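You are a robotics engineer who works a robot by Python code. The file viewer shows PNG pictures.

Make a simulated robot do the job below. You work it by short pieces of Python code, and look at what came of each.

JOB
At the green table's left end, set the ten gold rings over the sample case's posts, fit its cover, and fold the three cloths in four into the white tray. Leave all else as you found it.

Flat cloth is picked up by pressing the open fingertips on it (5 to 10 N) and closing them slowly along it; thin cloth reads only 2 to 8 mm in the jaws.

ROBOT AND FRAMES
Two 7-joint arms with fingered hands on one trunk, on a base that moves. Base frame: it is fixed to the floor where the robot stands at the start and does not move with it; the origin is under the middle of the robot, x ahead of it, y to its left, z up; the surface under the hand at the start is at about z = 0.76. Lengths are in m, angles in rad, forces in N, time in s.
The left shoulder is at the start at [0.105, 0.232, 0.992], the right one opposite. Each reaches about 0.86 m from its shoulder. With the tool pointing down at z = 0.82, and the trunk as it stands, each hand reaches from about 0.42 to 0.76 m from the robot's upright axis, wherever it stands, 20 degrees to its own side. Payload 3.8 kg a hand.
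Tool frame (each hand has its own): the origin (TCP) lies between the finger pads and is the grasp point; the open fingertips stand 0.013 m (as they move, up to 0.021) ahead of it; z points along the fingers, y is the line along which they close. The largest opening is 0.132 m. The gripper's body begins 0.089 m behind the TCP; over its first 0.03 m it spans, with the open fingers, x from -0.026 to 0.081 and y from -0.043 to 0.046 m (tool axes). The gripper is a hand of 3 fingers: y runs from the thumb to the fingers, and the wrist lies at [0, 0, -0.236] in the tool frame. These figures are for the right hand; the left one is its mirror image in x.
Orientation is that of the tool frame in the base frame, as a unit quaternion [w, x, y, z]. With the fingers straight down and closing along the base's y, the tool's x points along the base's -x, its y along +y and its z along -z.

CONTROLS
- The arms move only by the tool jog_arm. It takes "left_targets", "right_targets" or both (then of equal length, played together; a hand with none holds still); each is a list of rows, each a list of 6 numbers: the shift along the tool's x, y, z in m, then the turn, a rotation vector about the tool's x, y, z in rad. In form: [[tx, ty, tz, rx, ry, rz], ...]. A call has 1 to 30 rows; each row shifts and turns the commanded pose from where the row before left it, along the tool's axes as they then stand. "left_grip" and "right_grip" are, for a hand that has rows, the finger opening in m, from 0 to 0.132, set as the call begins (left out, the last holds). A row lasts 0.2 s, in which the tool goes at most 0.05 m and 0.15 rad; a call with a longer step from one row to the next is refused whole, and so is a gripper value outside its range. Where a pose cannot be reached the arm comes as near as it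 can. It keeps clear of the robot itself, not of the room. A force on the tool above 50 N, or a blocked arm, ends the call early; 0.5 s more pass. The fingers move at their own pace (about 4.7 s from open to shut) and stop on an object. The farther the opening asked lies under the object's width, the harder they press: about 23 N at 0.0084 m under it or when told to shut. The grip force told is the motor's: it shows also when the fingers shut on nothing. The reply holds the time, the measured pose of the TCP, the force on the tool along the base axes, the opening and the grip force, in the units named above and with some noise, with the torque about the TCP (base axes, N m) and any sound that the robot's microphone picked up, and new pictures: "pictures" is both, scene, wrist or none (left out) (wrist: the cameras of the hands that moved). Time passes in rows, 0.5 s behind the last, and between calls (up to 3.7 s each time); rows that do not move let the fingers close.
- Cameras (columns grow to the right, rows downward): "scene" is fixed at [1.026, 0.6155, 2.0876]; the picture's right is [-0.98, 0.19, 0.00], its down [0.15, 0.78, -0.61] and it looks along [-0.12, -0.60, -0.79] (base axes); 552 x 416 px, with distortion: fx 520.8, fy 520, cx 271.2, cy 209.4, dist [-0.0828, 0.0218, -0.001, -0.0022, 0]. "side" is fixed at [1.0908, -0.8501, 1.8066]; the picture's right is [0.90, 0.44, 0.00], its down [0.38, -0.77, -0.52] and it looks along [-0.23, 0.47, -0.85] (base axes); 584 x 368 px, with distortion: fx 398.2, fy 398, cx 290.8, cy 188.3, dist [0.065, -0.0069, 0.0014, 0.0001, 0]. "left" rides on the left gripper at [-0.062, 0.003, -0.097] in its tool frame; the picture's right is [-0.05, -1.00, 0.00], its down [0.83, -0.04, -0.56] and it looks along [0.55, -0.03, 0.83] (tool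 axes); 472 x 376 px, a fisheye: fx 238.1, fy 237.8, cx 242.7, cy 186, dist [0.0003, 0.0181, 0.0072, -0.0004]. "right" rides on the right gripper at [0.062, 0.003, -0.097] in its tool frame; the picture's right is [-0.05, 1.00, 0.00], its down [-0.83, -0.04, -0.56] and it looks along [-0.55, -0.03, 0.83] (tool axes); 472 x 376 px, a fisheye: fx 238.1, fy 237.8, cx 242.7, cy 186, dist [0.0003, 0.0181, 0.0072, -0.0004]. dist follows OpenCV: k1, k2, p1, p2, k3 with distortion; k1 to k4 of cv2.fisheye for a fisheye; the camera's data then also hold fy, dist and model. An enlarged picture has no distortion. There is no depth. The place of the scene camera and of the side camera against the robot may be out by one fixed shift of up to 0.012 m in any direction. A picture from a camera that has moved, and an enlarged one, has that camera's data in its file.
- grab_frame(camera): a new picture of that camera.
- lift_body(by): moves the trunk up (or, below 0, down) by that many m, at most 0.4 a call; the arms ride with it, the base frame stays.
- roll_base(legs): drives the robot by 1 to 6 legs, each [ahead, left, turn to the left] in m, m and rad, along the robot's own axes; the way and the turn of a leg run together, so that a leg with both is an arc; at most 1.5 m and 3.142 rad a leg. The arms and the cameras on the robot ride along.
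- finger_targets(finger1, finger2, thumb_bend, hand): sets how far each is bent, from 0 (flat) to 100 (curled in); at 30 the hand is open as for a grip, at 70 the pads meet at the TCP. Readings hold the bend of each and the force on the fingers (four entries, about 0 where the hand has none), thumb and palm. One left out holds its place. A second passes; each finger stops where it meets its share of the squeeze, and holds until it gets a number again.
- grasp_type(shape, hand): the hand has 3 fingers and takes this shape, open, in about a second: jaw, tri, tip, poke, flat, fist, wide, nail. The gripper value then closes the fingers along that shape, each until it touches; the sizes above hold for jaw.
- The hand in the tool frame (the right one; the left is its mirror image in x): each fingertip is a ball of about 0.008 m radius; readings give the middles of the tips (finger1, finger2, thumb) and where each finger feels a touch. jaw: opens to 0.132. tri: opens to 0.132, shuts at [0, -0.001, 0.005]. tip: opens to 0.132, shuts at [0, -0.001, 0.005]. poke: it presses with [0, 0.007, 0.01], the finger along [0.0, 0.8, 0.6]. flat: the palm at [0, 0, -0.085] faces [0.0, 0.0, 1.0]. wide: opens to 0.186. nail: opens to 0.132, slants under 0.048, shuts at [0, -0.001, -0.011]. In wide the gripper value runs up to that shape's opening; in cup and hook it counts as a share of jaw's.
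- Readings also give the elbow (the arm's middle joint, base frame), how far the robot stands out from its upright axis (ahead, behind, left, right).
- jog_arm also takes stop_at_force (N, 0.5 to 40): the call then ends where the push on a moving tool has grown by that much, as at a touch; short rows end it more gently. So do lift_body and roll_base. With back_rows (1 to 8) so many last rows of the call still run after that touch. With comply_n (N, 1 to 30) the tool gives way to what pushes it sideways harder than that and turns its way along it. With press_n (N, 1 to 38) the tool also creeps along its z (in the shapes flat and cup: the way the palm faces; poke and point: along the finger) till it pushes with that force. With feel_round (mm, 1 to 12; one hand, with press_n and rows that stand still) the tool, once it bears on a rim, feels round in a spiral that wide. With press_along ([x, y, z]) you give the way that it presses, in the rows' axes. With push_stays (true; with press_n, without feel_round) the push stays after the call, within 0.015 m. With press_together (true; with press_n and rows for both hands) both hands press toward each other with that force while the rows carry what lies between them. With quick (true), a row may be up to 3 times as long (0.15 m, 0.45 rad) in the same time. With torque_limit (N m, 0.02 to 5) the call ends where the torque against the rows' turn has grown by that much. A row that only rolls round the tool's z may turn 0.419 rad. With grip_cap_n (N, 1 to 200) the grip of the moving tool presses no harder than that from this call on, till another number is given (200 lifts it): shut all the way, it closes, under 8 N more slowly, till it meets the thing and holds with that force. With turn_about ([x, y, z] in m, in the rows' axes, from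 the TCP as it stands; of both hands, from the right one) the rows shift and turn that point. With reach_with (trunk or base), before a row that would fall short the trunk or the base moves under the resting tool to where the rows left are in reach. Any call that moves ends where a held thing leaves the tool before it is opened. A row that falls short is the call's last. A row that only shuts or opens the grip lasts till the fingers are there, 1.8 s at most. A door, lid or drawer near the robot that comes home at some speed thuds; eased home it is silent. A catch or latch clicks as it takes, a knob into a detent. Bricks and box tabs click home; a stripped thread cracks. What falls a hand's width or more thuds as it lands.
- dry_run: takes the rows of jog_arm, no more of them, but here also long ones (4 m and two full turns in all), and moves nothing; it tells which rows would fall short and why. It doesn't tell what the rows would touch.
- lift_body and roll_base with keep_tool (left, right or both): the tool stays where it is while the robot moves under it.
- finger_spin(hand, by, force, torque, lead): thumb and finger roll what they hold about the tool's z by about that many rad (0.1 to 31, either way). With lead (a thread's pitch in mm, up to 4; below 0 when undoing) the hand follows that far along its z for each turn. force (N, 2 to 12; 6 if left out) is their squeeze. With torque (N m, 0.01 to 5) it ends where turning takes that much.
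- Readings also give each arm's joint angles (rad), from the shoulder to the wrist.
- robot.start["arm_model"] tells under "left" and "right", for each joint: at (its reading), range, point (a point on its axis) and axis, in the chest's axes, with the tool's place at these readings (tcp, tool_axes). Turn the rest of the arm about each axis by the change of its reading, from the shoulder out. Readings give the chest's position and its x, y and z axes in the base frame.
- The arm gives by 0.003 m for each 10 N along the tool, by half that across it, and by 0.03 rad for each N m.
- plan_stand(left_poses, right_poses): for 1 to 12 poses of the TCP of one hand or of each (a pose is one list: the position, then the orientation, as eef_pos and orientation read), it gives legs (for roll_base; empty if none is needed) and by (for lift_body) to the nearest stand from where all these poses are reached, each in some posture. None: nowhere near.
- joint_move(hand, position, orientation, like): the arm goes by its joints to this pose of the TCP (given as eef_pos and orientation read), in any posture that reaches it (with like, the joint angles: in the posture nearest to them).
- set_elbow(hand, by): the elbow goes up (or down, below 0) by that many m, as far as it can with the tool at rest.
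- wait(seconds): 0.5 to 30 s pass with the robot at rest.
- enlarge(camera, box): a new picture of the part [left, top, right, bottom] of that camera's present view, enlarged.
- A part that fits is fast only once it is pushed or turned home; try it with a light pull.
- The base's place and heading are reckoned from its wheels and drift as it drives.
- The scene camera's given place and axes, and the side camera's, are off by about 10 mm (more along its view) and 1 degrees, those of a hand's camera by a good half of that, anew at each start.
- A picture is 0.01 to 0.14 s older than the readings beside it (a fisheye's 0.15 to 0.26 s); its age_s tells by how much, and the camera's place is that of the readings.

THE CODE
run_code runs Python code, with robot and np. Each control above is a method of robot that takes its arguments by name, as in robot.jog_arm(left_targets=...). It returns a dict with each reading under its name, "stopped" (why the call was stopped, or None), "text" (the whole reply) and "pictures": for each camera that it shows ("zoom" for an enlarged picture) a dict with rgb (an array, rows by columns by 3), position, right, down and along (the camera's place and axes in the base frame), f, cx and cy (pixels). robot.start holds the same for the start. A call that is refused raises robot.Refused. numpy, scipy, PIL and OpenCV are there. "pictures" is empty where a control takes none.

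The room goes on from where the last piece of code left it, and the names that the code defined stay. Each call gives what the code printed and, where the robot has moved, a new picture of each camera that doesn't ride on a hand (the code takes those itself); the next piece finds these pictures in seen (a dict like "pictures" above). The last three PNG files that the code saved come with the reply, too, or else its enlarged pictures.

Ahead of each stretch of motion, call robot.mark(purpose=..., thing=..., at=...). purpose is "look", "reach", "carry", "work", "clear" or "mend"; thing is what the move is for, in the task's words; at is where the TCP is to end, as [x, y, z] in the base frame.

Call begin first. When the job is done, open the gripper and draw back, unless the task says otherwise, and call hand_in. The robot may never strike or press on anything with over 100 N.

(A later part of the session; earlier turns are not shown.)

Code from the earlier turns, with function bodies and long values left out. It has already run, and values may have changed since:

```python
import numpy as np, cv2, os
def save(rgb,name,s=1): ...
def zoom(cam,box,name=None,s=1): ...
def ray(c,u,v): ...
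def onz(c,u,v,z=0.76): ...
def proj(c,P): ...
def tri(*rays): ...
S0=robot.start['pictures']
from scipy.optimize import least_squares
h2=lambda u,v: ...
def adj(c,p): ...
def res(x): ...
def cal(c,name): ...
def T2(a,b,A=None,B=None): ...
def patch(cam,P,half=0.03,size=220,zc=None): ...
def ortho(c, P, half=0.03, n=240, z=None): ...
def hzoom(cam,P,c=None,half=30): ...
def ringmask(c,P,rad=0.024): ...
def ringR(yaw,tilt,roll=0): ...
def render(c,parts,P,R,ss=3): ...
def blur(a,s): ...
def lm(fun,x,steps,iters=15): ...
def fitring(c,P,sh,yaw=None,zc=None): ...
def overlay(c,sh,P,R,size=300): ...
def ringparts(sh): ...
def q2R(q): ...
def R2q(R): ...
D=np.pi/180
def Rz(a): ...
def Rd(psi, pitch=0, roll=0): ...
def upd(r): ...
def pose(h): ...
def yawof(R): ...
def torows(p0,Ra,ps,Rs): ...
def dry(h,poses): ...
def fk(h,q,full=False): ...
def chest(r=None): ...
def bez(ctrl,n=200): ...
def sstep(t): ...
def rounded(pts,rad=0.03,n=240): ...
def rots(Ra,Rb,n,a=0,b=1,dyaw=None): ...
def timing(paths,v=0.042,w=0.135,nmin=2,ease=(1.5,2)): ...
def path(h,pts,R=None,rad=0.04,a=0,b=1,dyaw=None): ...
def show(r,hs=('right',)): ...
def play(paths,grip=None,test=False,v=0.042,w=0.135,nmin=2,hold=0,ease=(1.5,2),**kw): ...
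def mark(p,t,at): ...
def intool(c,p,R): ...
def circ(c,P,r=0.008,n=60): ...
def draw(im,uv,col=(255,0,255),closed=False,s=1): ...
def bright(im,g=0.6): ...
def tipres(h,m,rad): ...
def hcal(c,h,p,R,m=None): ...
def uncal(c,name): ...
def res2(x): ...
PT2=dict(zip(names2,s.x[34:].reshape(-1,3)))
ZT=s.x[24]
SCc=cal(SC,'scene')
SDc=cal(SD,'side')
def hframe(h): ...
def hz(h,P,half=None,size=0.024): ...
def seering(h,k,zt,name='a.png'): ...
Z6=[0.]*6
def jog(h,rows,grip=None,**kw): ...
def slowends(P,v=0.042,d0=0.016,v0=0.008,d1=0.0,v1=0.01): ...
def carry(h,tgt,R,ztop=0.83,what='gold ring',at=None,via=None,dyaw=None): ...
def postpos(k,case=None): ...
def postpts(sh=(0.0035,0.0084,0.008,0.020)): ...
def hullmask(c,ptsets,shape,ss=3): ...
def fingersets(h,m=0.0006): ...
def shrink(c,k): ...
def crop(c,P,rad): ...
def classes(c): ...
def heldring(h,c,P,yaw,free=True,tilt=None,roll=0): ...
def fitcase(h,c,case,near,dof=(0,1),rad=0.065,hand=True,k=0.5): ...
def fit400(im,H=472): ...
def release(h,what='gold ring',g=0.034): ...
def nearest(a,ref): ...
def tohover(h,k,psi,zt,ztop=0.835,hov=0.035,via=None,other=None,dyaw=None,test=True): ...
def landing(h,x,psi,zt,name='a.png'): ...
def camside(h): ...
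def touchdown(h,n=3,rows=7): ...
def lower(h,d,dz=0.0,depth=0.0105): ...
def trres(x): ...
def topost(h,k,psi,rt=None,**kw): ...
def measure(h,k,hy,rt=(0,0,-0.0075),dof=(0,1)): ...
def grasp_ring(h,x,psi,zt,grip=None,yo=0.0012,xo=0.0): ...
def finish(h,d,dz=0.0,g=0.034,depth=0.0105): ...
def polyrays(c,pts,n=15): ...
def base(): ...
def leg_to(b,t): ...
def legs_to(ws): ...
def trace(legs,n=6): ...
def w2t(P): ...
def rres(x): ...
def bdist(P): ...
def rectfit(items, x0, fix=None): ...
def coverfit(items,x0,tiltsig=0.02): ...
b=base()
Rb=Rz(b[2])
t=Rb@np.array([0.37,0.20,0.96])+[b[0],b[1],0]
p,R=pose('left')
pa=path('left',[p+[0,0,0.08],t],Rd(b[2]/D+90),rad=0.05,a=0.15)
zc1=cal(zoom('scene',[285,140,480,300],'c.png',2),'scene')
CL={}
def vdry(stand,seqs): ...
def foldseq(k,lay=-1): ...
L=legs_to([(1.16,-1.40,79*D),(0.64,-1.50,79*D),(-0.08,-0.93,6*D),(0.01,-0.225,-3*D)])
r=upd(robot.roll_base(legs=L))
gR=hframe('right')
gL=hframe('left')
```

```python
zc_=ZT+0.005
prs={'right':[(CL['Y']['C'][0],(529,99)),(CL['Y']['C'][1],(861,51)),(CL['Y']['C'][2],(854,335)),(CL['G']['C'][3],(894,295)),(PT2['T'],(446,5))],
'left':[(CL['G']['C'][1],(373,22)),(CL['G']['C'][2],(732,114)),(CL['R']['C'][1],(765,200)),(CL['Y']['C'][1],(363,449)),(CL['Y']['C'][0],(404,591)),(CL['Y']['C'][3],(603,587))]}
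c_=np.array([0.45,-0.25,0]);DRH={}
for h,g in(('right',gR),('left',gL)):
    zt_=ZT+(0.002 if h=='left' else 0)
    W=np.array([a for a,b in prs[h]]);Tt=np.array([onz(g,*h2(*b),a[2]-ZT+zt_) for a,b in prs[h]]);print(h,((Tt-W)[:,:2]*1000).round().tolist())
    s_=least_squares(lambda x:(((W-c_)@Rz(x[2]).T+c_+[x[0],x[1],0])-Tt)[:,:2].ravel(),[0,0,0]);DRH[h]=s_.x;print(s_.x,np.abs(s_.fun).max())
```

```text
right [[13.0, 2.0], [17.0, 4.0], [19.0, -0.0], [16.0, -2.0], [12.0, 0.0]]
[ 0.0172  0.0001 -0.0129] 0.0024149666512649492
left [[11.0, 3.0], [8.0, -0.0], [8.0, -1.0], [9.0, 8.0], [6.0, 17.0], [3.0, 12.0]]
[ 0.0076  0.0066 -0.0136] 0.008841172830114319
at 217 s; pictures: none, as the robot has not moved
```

```python
DRH['left']=np.array([0.010,0.002,-0.013])
def w2h(h,P): d=DRH[h];return (np.array(P,float)-c_)@Rz(d[2]).T+c_+[d[0],d[1],0]
def h2w(h,P): d=DRH[h];return (np.array(P,float)-c_-[d[0],d[1],0])@Rz(d[2])+c_
def Zz(P,z): return np.r_[np.array(P)[:2],z]
def pinchpts(k,inset=0.035):
    c=CL[k];v=Rz(c['ang']*D)[:,1];hw=c['b']/2-inset
    return {h:w2h(h,c['c']+s*hw*v) for h,s in(('left',1),('right',-1))},c['ang']-0.75
PP,an=pinchpts('Y');print(PP,an)
def hoverpaths(PP,an,z=0.81):
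    return {h:path(h,[Zz(PP[h],z+0.06),Zz(PP[h],z)],Rd(an+90),rad=0.08,b=0.92) for h in PP}
if play(hoverpaths(PP,an),test=True):
    mark('reach','yellow cloth',Zz(PP['left'],0.77))
    for h in('left','right'): upd(robot.grasp_type(shape='jaw',hand=h))
    r=play(hoverpaths(PP,an),grip={'left':0.05,'right':0.05},nmin=15,grip_cap_n=200);print(r['left_fingertips'],r['right_fingertips'])
    gR=hframe('right');gL=hframe('left');save(bright(gR['rgb'],0.9),'a.png',2);save(bright(gL['rgb'],0.9),'b.png',2)
    zz=cal(zoom('scene',[330,110,470,225],'c.png',2),'scene')
```

```text
{'left': array([ 0.45  , -0.3412,  0.7606]), 'right': array([ 0.4564, -0.5191,  0.7606])} -0.2678169936500485
16 rows: every row is in reach
t=222.8 left p=[0.4499, -0.341, 0.8099] yaw=89.6 z=[ 0.     0.003 -1.   ] F=[-0.3, 0.4, 0.0] w=0.0497 gf=0.0 ff=[0.0, 0.1, 0.1, 0.0, 0.1, 0.0] stop=None
t=222.8 right p=[0.4562, -0.5191, 0.8099] yaw=89.5 z=[-0.004 -0.001 -1.   ] F=[0.2, -0.2, 0.5] w=0.0489 gf=0.0 ff=[0.0, 0.1, 0.1, 0.0, 0.1, 0.1] stop=None
  | left joints allow a turn about the tool's z of: [4.712, -1.222] | right joints allow a turn about the tool's z of: [4.887, -1.047]
[[-0.0114, 0.0331, 0.0054], [0.0118, 0.0335, 0.0048], [0.001, -0.0346, 0.0043]] [[0.0116, 0.0335, 0.0051], [-0.0119, 0.032, 0.005], [-0.0004, -0.034, 0.0037]]
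at 223 s; pictures: scene, side, a.png, b.png, c.png
```

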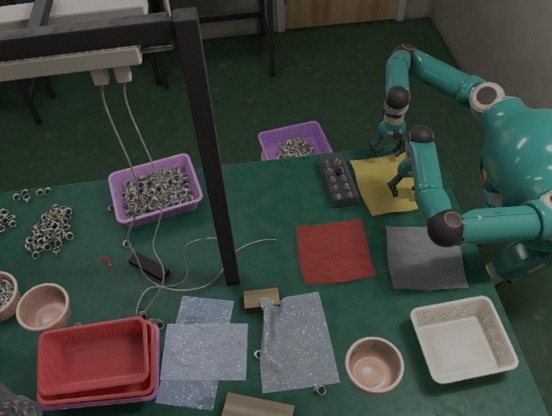

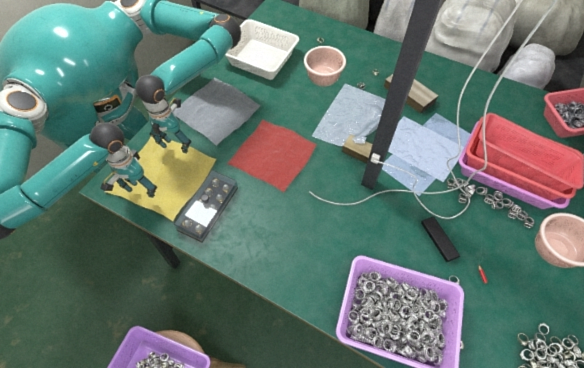

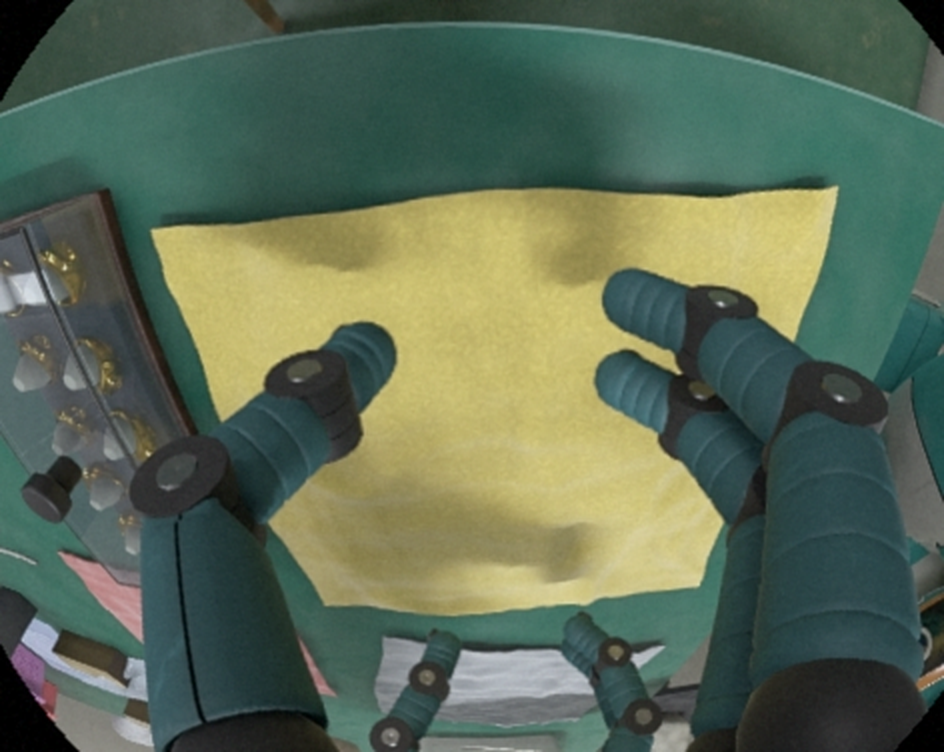

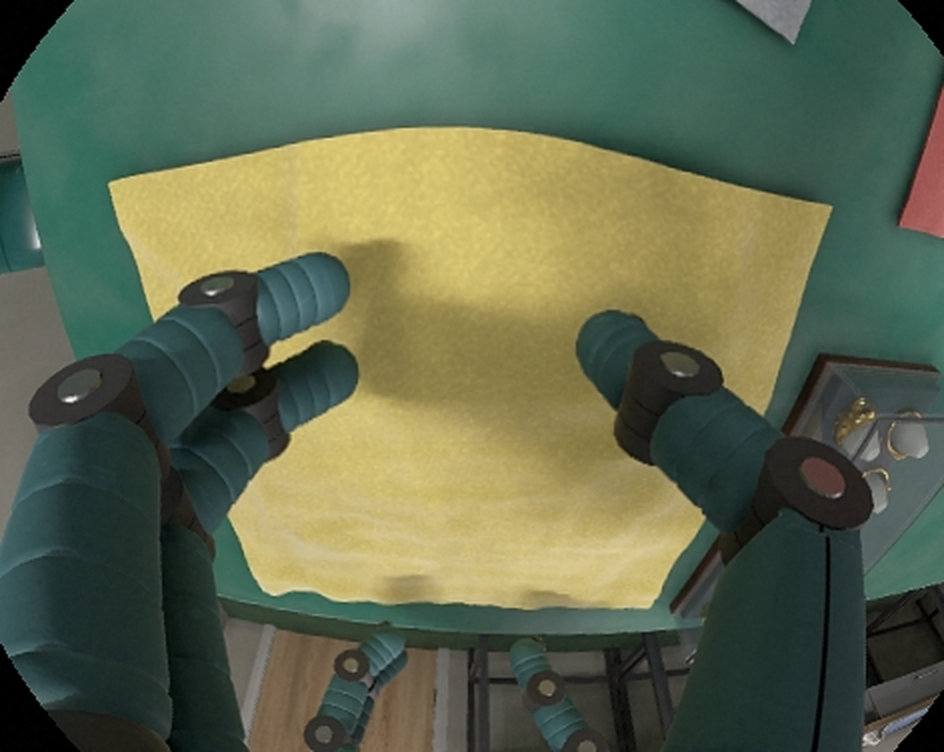

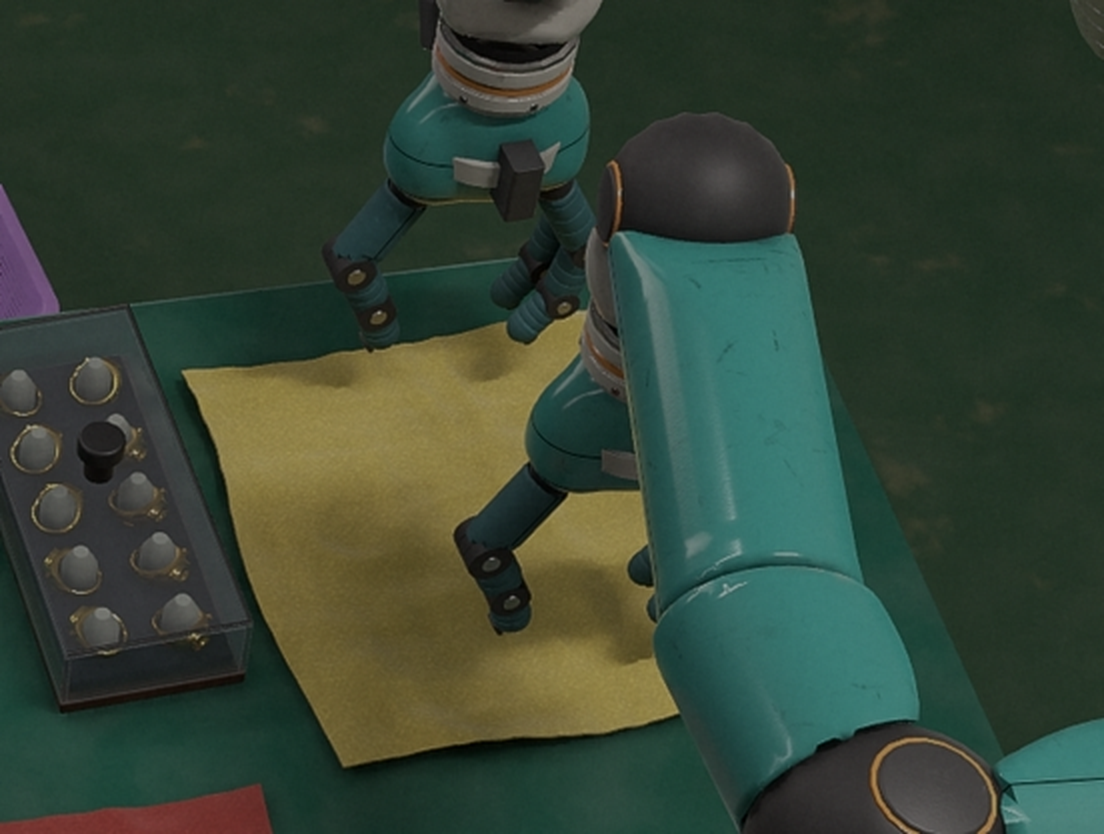

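```python
ZH={'left':ZT+0.002,'right':ZT}
def jog2(rows,grip=None,hs=('left','right'),**kw):
    a={h+'_targets':rows for h in hs}
    if grip is not None:a.update({h+'_grip':grip for h in hs})
    r=upd(robot.jog_arm(**a,**kw));show(r,hs);return r
def midfix(h,g,uvs,P,an):
    A,B=[onz(g,*h2(*uv),ZH[h]+0.005) for uv in uvs];m=(A+B)/2;u=Rz(an*D)[:,0];v=Rz(an*D)[:,1]
    print(h,'len',np.linalg.norm(A-B),'mid-P along',(m-P)@u,'edge',(m-P)@v);return P+u*((m-P)@u)
PP['right']=midfix('right',gR,[(151,230),(838,186)],PP['right'],an)
PP['left']=midfix('left',gL,[(108,184),(833,206)],PP['left'],an)
mark('reach','yellow cloth',Zz(PP['left'],0.772))
r=play({h:path(h,[Zz(PP[h],0.795),Zz(PP[h],ZH[h]+0.013+0.008)],Rd(an+90),rad=0.01) for h in PP},v=0.015)
r=jog2([Z6]*7,press_n=7)
print(r.get('left_touch'),r.get('right_touch'))
```

```text
right len 0.24508587447541122 mid-P along -0.0016966184028736496 edge -0.03398547536373292
left len 0.24482421825923825 mid-P along -0.0016041054211582868 edge 0.034845971843729374
t=224.2 left p=[0.4481, -0.3416, 0.7783] yaw=90.0 z=[-0.001 -0.004 -1.   ] F=[-0.3, 0.6, 0.1] w=0.0497 gf=0.0 ff=[0.0, 0.1, 0.0, 0.0, 0.0, 0.0] stop=None
t=224.2 right p=[0.4546, -0.5189, 0.7763] yaw=90.0 z=[-0.004 -0.001 -1.   ] F=[0.0, -0.1, 0.4] w=0.0489 gf=0.0 ff=[0.0, 0.0, 0.0, 0.1, 0.0, 0.1] stop=None
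  | left joints allow a turn about the tool's z of: [4.712, -1.222] | right joints allow a turn about the tool's z of: [4.887, -1.047]
t=226.2 left p=[0.4482, -0.3417, 0.7727] yaw=89.8 z=[-0.007 -0.004 -1.   ] F=[0.0, 2.3, 7.7] w=0.0503 gf=0.2 ff=[0.1, 0.0, 0.0, 0.0, 0.1, 0.0] stop=None
t=226.2 right p=[0.4543, -0.519, 0.7709] yaw=90.0 z=[ 0.001  0.001 -1.   ] F=[0.6, -1.2, 7.6] w=0.0491 gf=0.0 ff=[0.0, 0.0, 0.0, 0.0, 0.0, 0.0] stop=None
  | left joints allow a turn about the tool's z of: [4.712, -1.222] | right joints allow a turn about the tool's z of: [4.887, -1.047]
None None
at 226 s; pictures: scene, side
```

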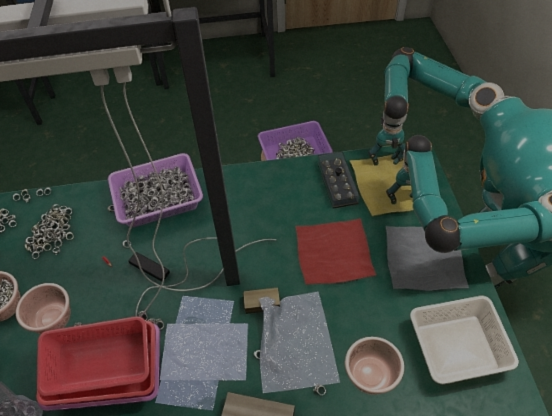

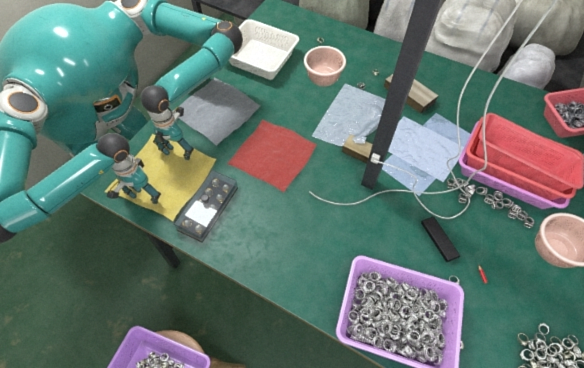

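```python
r=jog2([Z6]*13,grip=0.0,press_n=7,grip_cap_n=7.5);print(r['left_fingertips'],r['right_fingertips'])
def looks(P=None,half=70):
    gR=hframe('right');gL=hframe('left');save(np.hstack([bright(gL['rgb'],0.9),bright(gR['rgb'],0.9)]),'a.png',1.5)
    out=[]
    for cam,c,nm,k in(('scene',SCc,'b.png',1.0),('side',SDc,'c.png',1.0)):
        uv=proj(c,P)[0];H,W=S0[cam]['rgb'].shape[:2];hw=half*k;hh=hw*H/W;u=np.clip(uv[0],hw,W-hw);v=np.clip(uv[1],hh,H-hh)
        z=cal(zoom(cam,[u-hw,v-hh,u+hw,v+hh]),cam);save(bright(z['rgb'],0.8 if cam=='scene' else 1),nm,2);out.append(z)
    return out+[gL,gR]
V=looks(CL['Y']['c'])
```

```text
t=231.7 left p=[0.4479, -0.3419, 0.7725] yaw=89.8 z=[-0.    -0.006 -1.   ] F=[-1.6, -0.1, 6.7] w=0.0 gf=7.5 ff=[0.1, 0.0, 0.0, 0.1, 0.0, 0.0] stop=None
t=231.7 right p=[0.4542, -0.5183, 0.7693] yaw=90.0 z=[ 0.003  0.003 -1.   ] F=[-2.0, 0.3, 6.7] w=0.0076 gf=7.2 ff=[0.0, 0.0, 0.0, 0.1, 0.0, 0.0] stop=None
  | left joints allow a turn about the tool's z of: [4.712, -1.222] | right joints allow a turn about the tool's z of: [4.887, -1.047]
[[-0.0119, 0.0029, 0.0044], [0.0123, 0.0031, 0.0052], [0.0003, -0.0101, 0.0044]] [[0.0122, 0.0216, 0.0035], [-0.0126, 0.0154, 0.0037], [-0.0007, 0.0044, 0.0013]]
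at 232 s; pictures: scene, side, a.png, b.png, c.png
```

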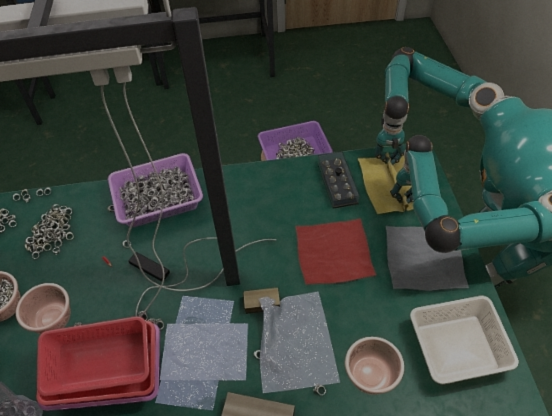

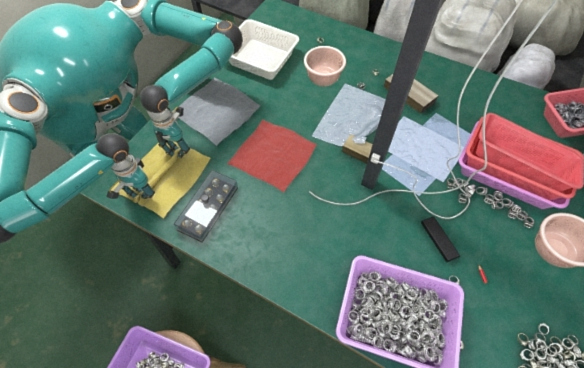

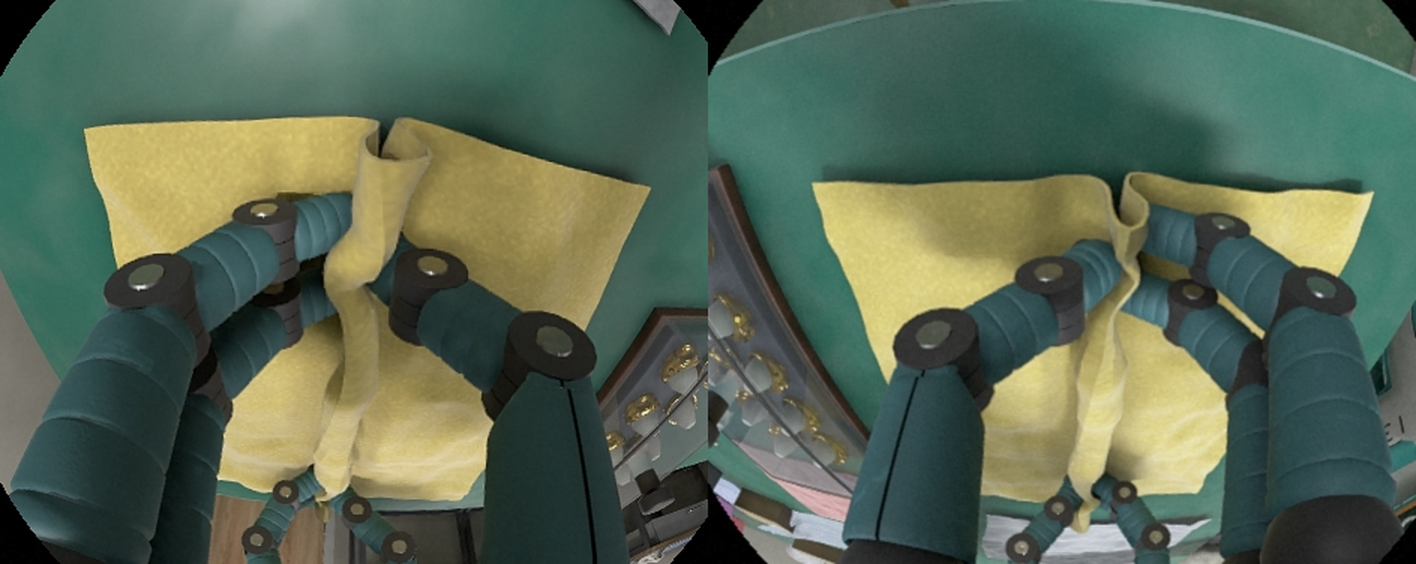

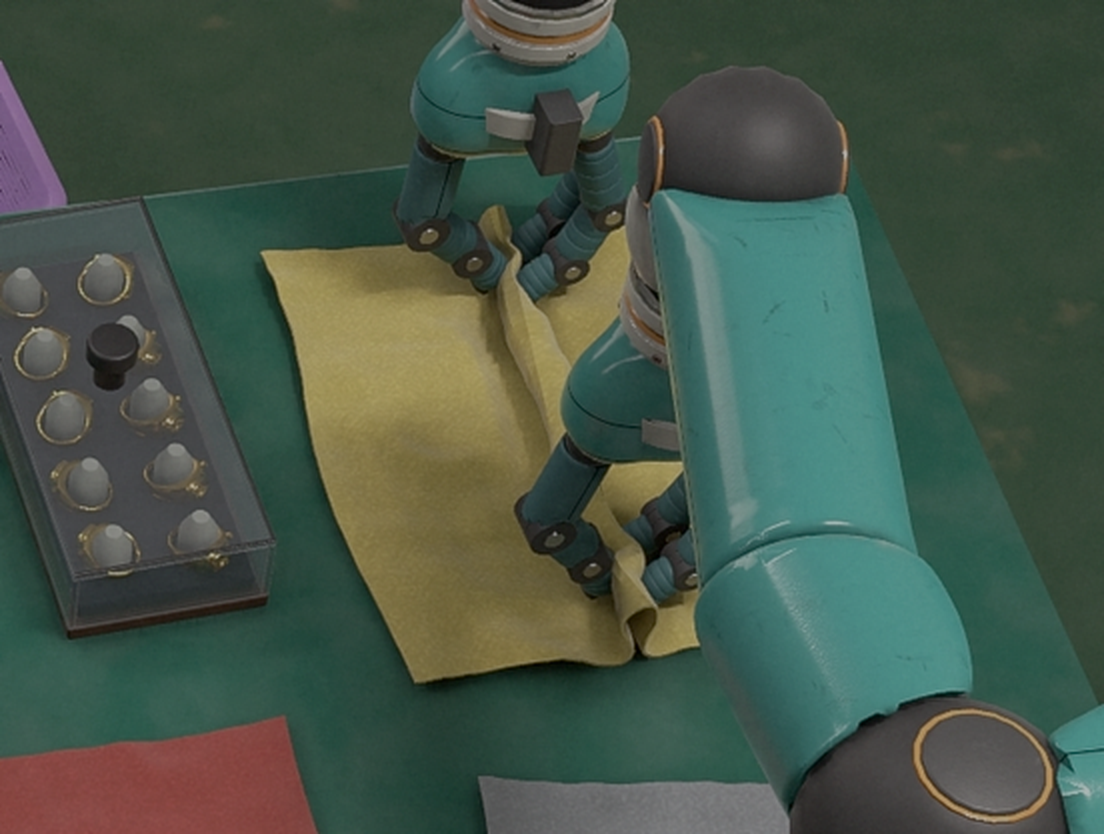

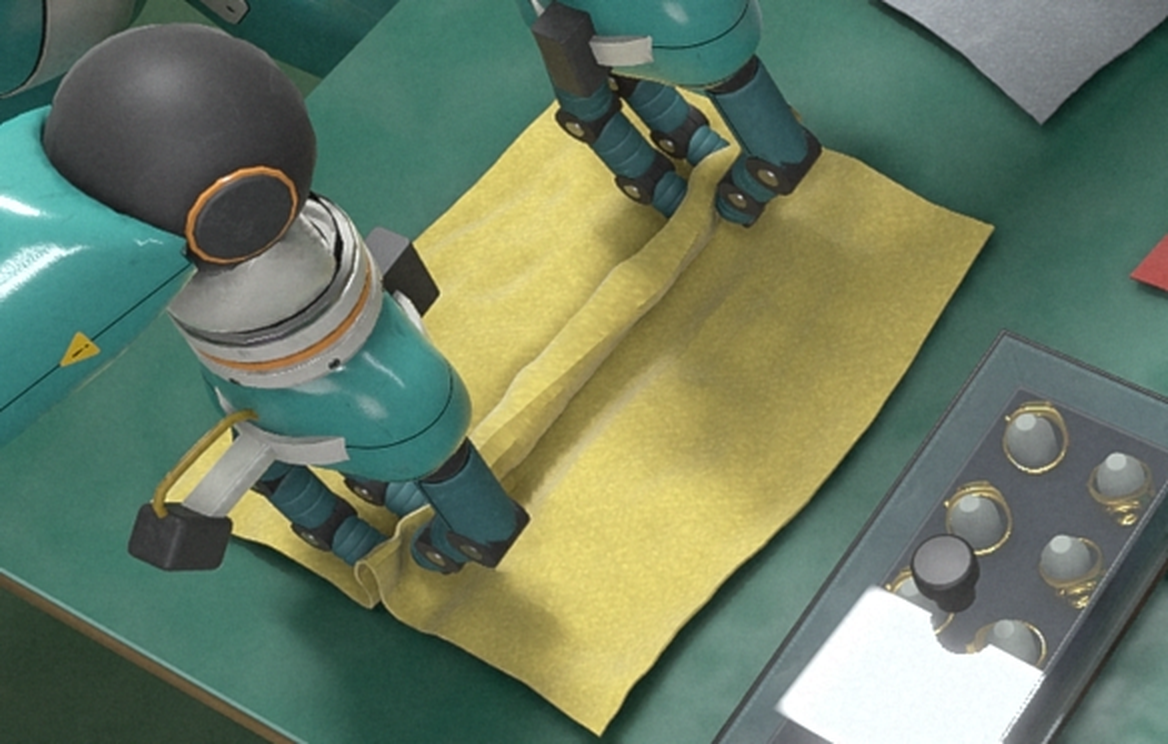

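```python
def both(offs,hs=('left','right'),rad=0.04,R=None):
    return {h:path(h,[pose(h)[0]+np.array(o) for o in offs],None if R is None else R[h],rad=rad) for h in hs}
u=Rz(an*D)[:,0];up=np.array([0,0,1.])
pa=both([0.07*up,0.115*up+0.05*u],rad=0.03)
mark('work','yellow cloth',pa['left'][0][-1]);r=play(pa,v=slowends(pa['left'][0],v=0.016,d0=0.008,v0=0.006),ease=(1,2.5),hold=2)
print(r['left_fingertips'],r['right_fingertips'])
V=looks(CL['Y']['c']+[0.03,0,0.06])
```

```text
t=234.6 left p=[0.4977, -0.3421, 0.8843] yaw=89.9 z=[ 0.001 -0.001 -1.   ] F=[-0.5, -0.7, -0.1] w=0.0 gf=7.6 ff=[0.0, 0.0, 0.0, 0.1, 0.0, 0.0] stop=None
t=234.6 right p=[0.5043, -0.5188, 0.8819] yaw=89.8 z=[ 0.006  0.006 -1.   ] F=[0.1, 1.4, -0.1] w=0.0036 gf=7.2 ff=[0.0, 0.0, 0.0, 0.0, 0.0, 0.1] stop=None
  | left joints allow a turn about the tool's z of: [4.538, -1.396] | right joints allow a turn about the tool's z of: [5.061, -0.873]
[[-0.0119, 0.0029, 0.0044], [0.0123, 0.0031, 0.0052], [0.0003, -0.0101, 0.0044]] [[0.0119, 0.0195, 0.0046], [-0.0119, 0.0162, 0.0048], [0.0002, 0.0045, 0.0019]]
at 235 s; pictures: scene, side, a.png, b.png, c.png
```

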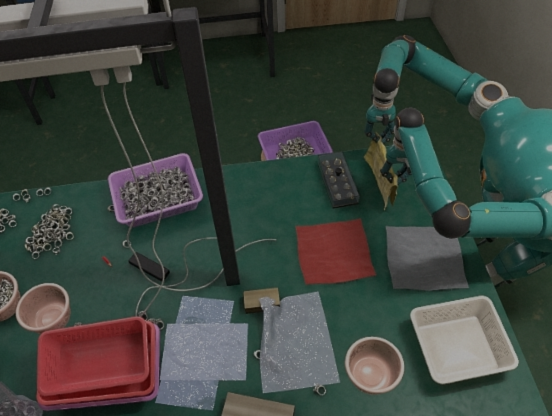

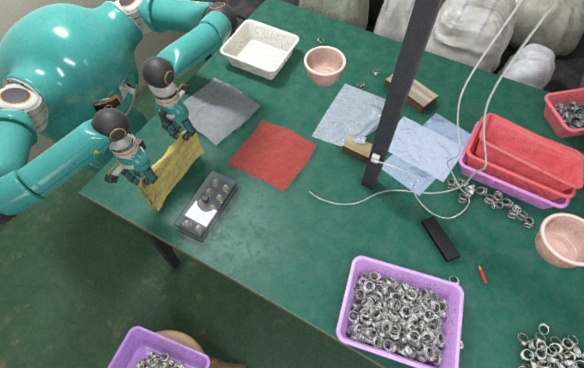

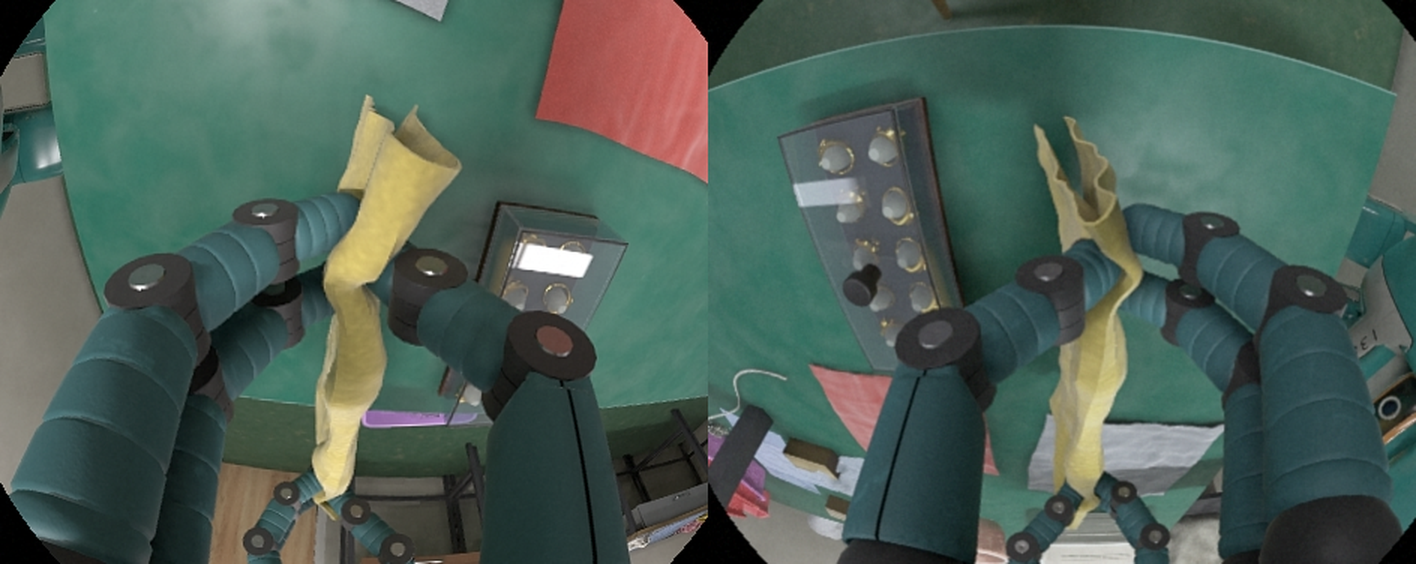

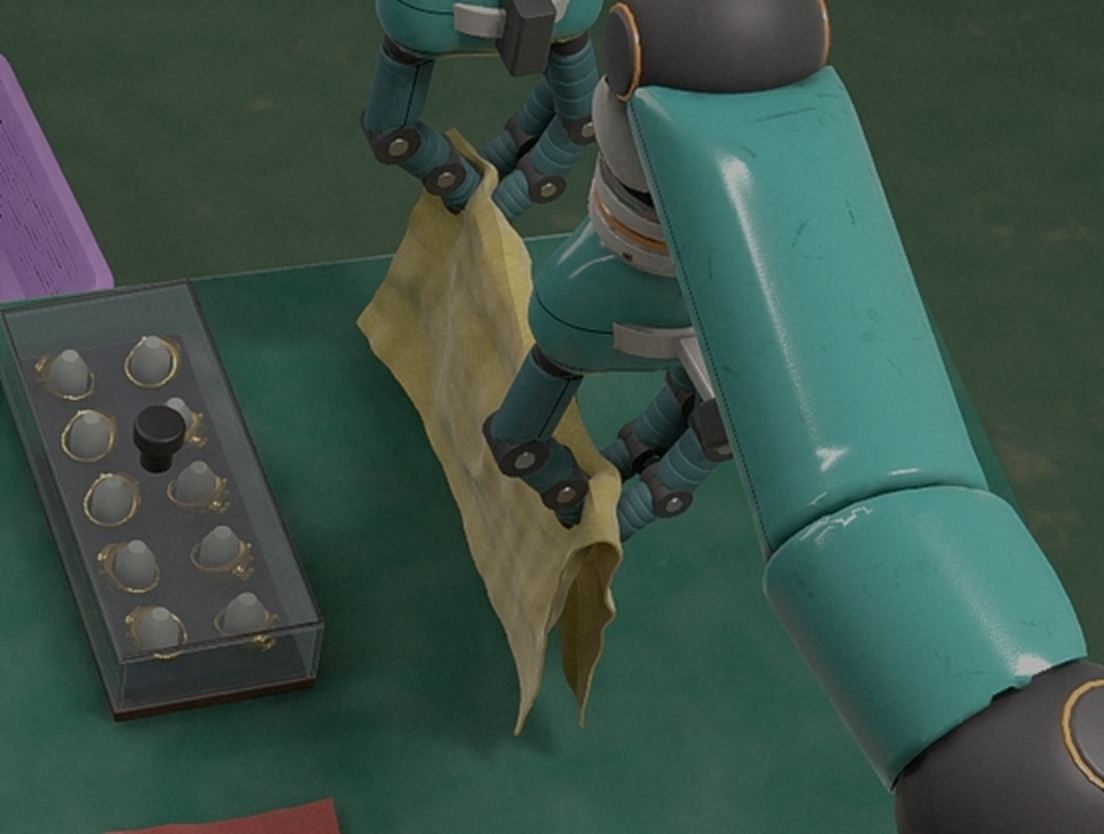

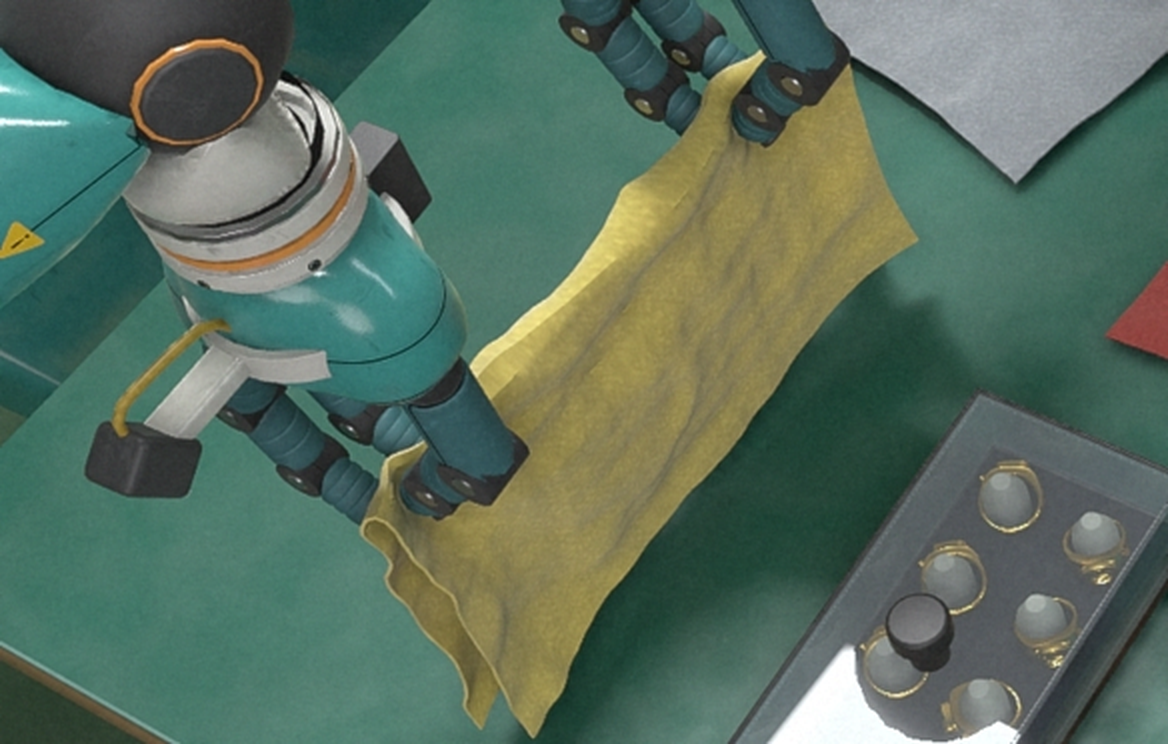

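```python
print(T2((517,738),(918,240),V[0],V[1]),T2((356,322),(531,740),V[0],V[1]))
def laypaths(hs,u,run,zend,Rend,first=(0.035,0.018)):
    out={}
    for h in hs:
        p,R=pose(h);e=Zz(p+run*u,zend[h]);pts=[p+first[0]*u-first[1]*up,e-0.012*u+0.004*up,e]
        out[h]=path(h,pts,Rend,rad=0.02,a=0.3)
    return out
for lean in(15,8,0):
    pa=laypaths(('left','right'),-u,0.125,{h:ZH[h]+0.022 for h in ZH},Rd(an+90,0,-lean))
    print(lean,pa['left'][1][-1][:,2])
    if play(pa,test=True):break
mark('work','yellow cloth',pa['left'][0][-1]);r=play(pa,v=0.014,ease=(1.5,2.5))
V=looks(CL['Y']['c'])
```

```text
(array([ 0.5229, -0.3068,  0.7769]), [0.00012272187399785465, 0.00012272187399772096]) (array([ 0.5157, -0.5446,  0.7765]), [0.0001742467259737353, 0.0001742467259735776])
15 [ 0.2588 -0.0012 -0.9659]
6 rows: right hand would fall short: row 4, 5, 6 (row 4: joint 4 at its end (1 is at the shoulder); short by 0.007 m and 0.017 rad; the last pose is in reach with the trunk moved by 0.1 m; with reach_with the robot looks for a place from which the rows are in reach)
8 [ 0.1392 -0.0007 -0.9903]
6 rows: right hand would fall short: row 5, 6 (row 5: joint 4 at its end (1 is at the shoulder); short by 0.024 m and 0.035 rad; another posture of the arm reaches the last pose; with reach_with the robot looks for a place from which the rows are in reach)
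0 [ 0.  0. -1.]
6 rows: every row is in reach
t=238.6 left p=[0.3734, -0.3423, 0.7789] yaw=89.9 z=[ 0.  0. -1.] F=[-0.4, -0.9, 0.5] w=0.0 gf=7.3 ff=[0.0, 0.1, 0.0, 0.0, 0.0, 0.1] stop=None
t=238.6 right p=[0.3794, -0.5188, 0.7771] yaw=89.8 z=[-0.004 -0.004 -1.   ] F=[-0.2, 1.4, 0.2] w=0.0035 gf=8.0 ff=[0.0, 0.1, 0.1, 0.0, 0.0, 0.1] stop=None
  | left joints allow a turn about the tool's z of: [5.061, -0.873] | right joints allow a turn about the tool's z of: [4.712, -1.222]
at 239 s; pictures: scene, side, a.png, b.png, c.png
```

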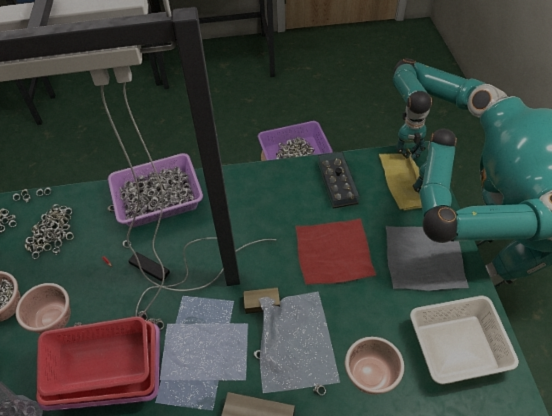

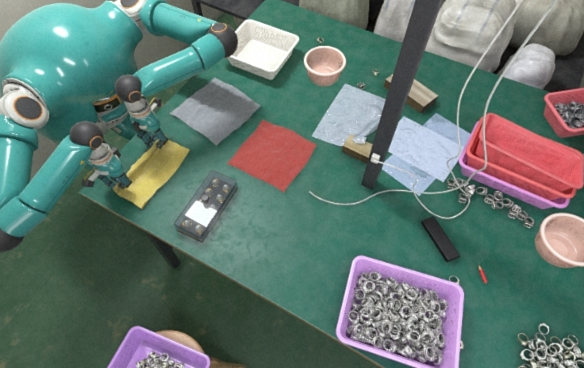

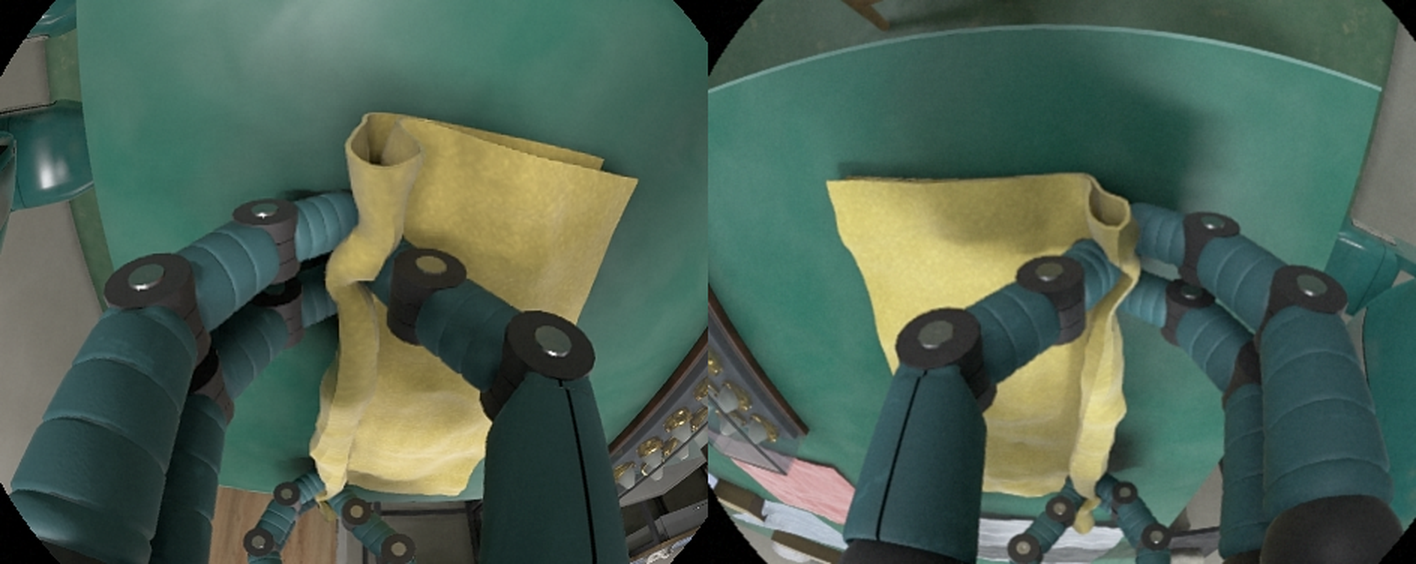

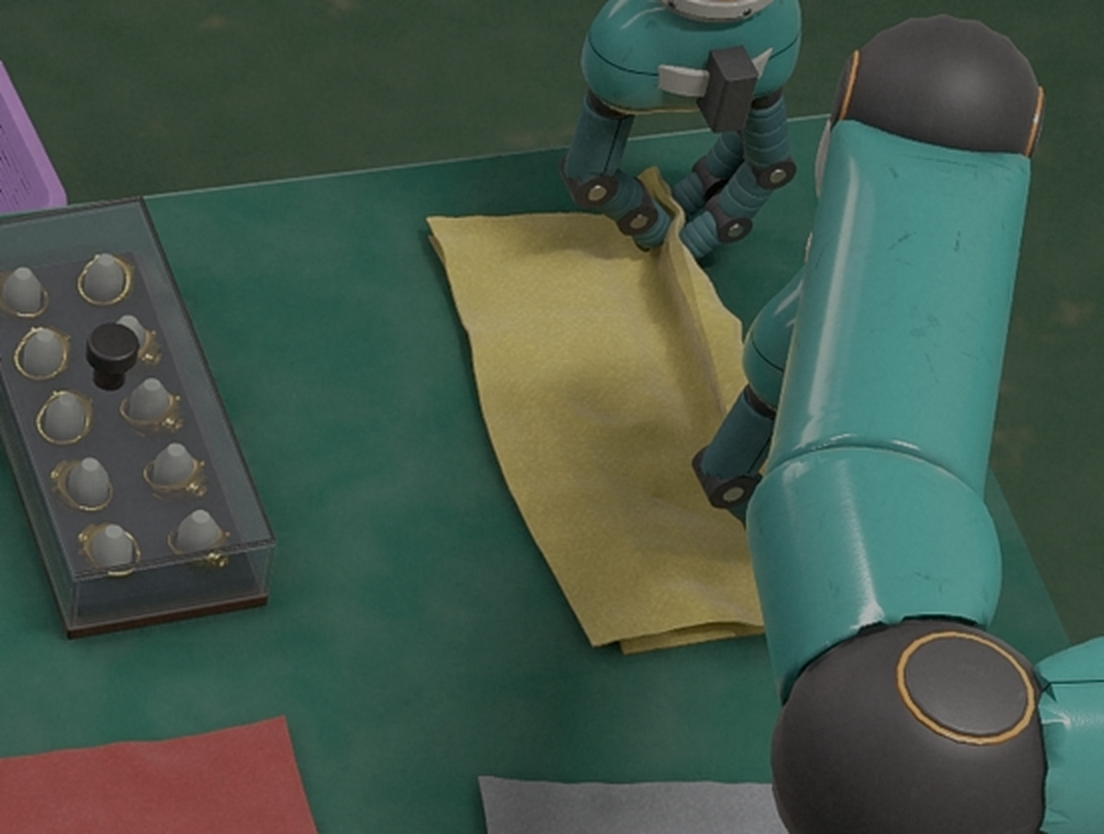

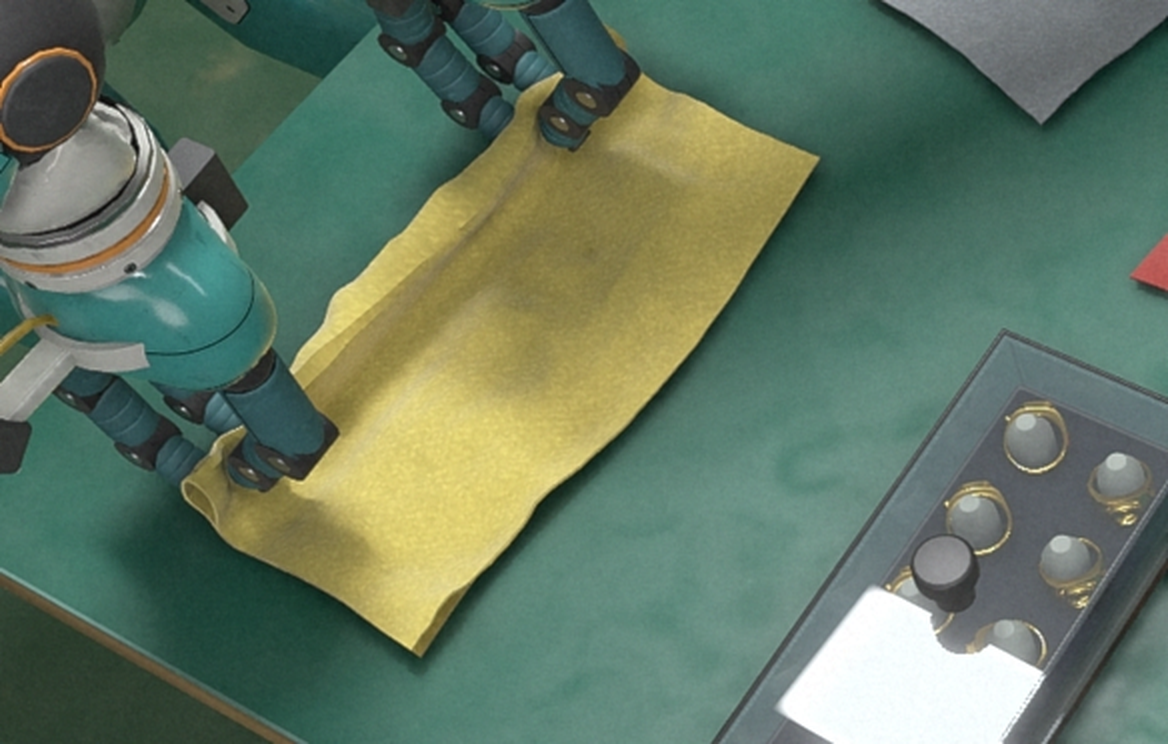

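```python
mark('clear','yellow cloth',pose('left')[0]+[0,0,0.06])
pa=both([-0.006*u+0.004*up]);r=play(pa,v=0.0015,ease=(1,1),grip={'left':0.06,'right':0.06},grip_cap_n=200,nmin=6)
V=looks(CL['Y']['c'])
```

```text
t=240.9 left p=[0.3678, -0.3418, 0.783] yaw=89.9 z=[ 0.  0. -1.] F=[-0.5, 0.6, 0.2] w=0.0599 gf=0.0 ff=[0.1, 0.0, 0.0, 0.1, 0.1, 0.1] stop=None
t=240.9 right p=[0.3756, -0.5207, 0.782] yaw=89.4 z=[-0.013 -0.004 -1.   ] F=[0.1, -0.1, 0.2] w=0.0591 gf=0.1 ff=[0.0, 0.1, 0.1, 0.0, 0.1, 0.0] stop=None
  | left joints allow a turn about the tool's z of: [5.061, -0.873] | right joints allow a turn about the tool's z of: [4.712, -1.222]
at 241 s; pictures: scene, side, a.png, b.png, c.png
```

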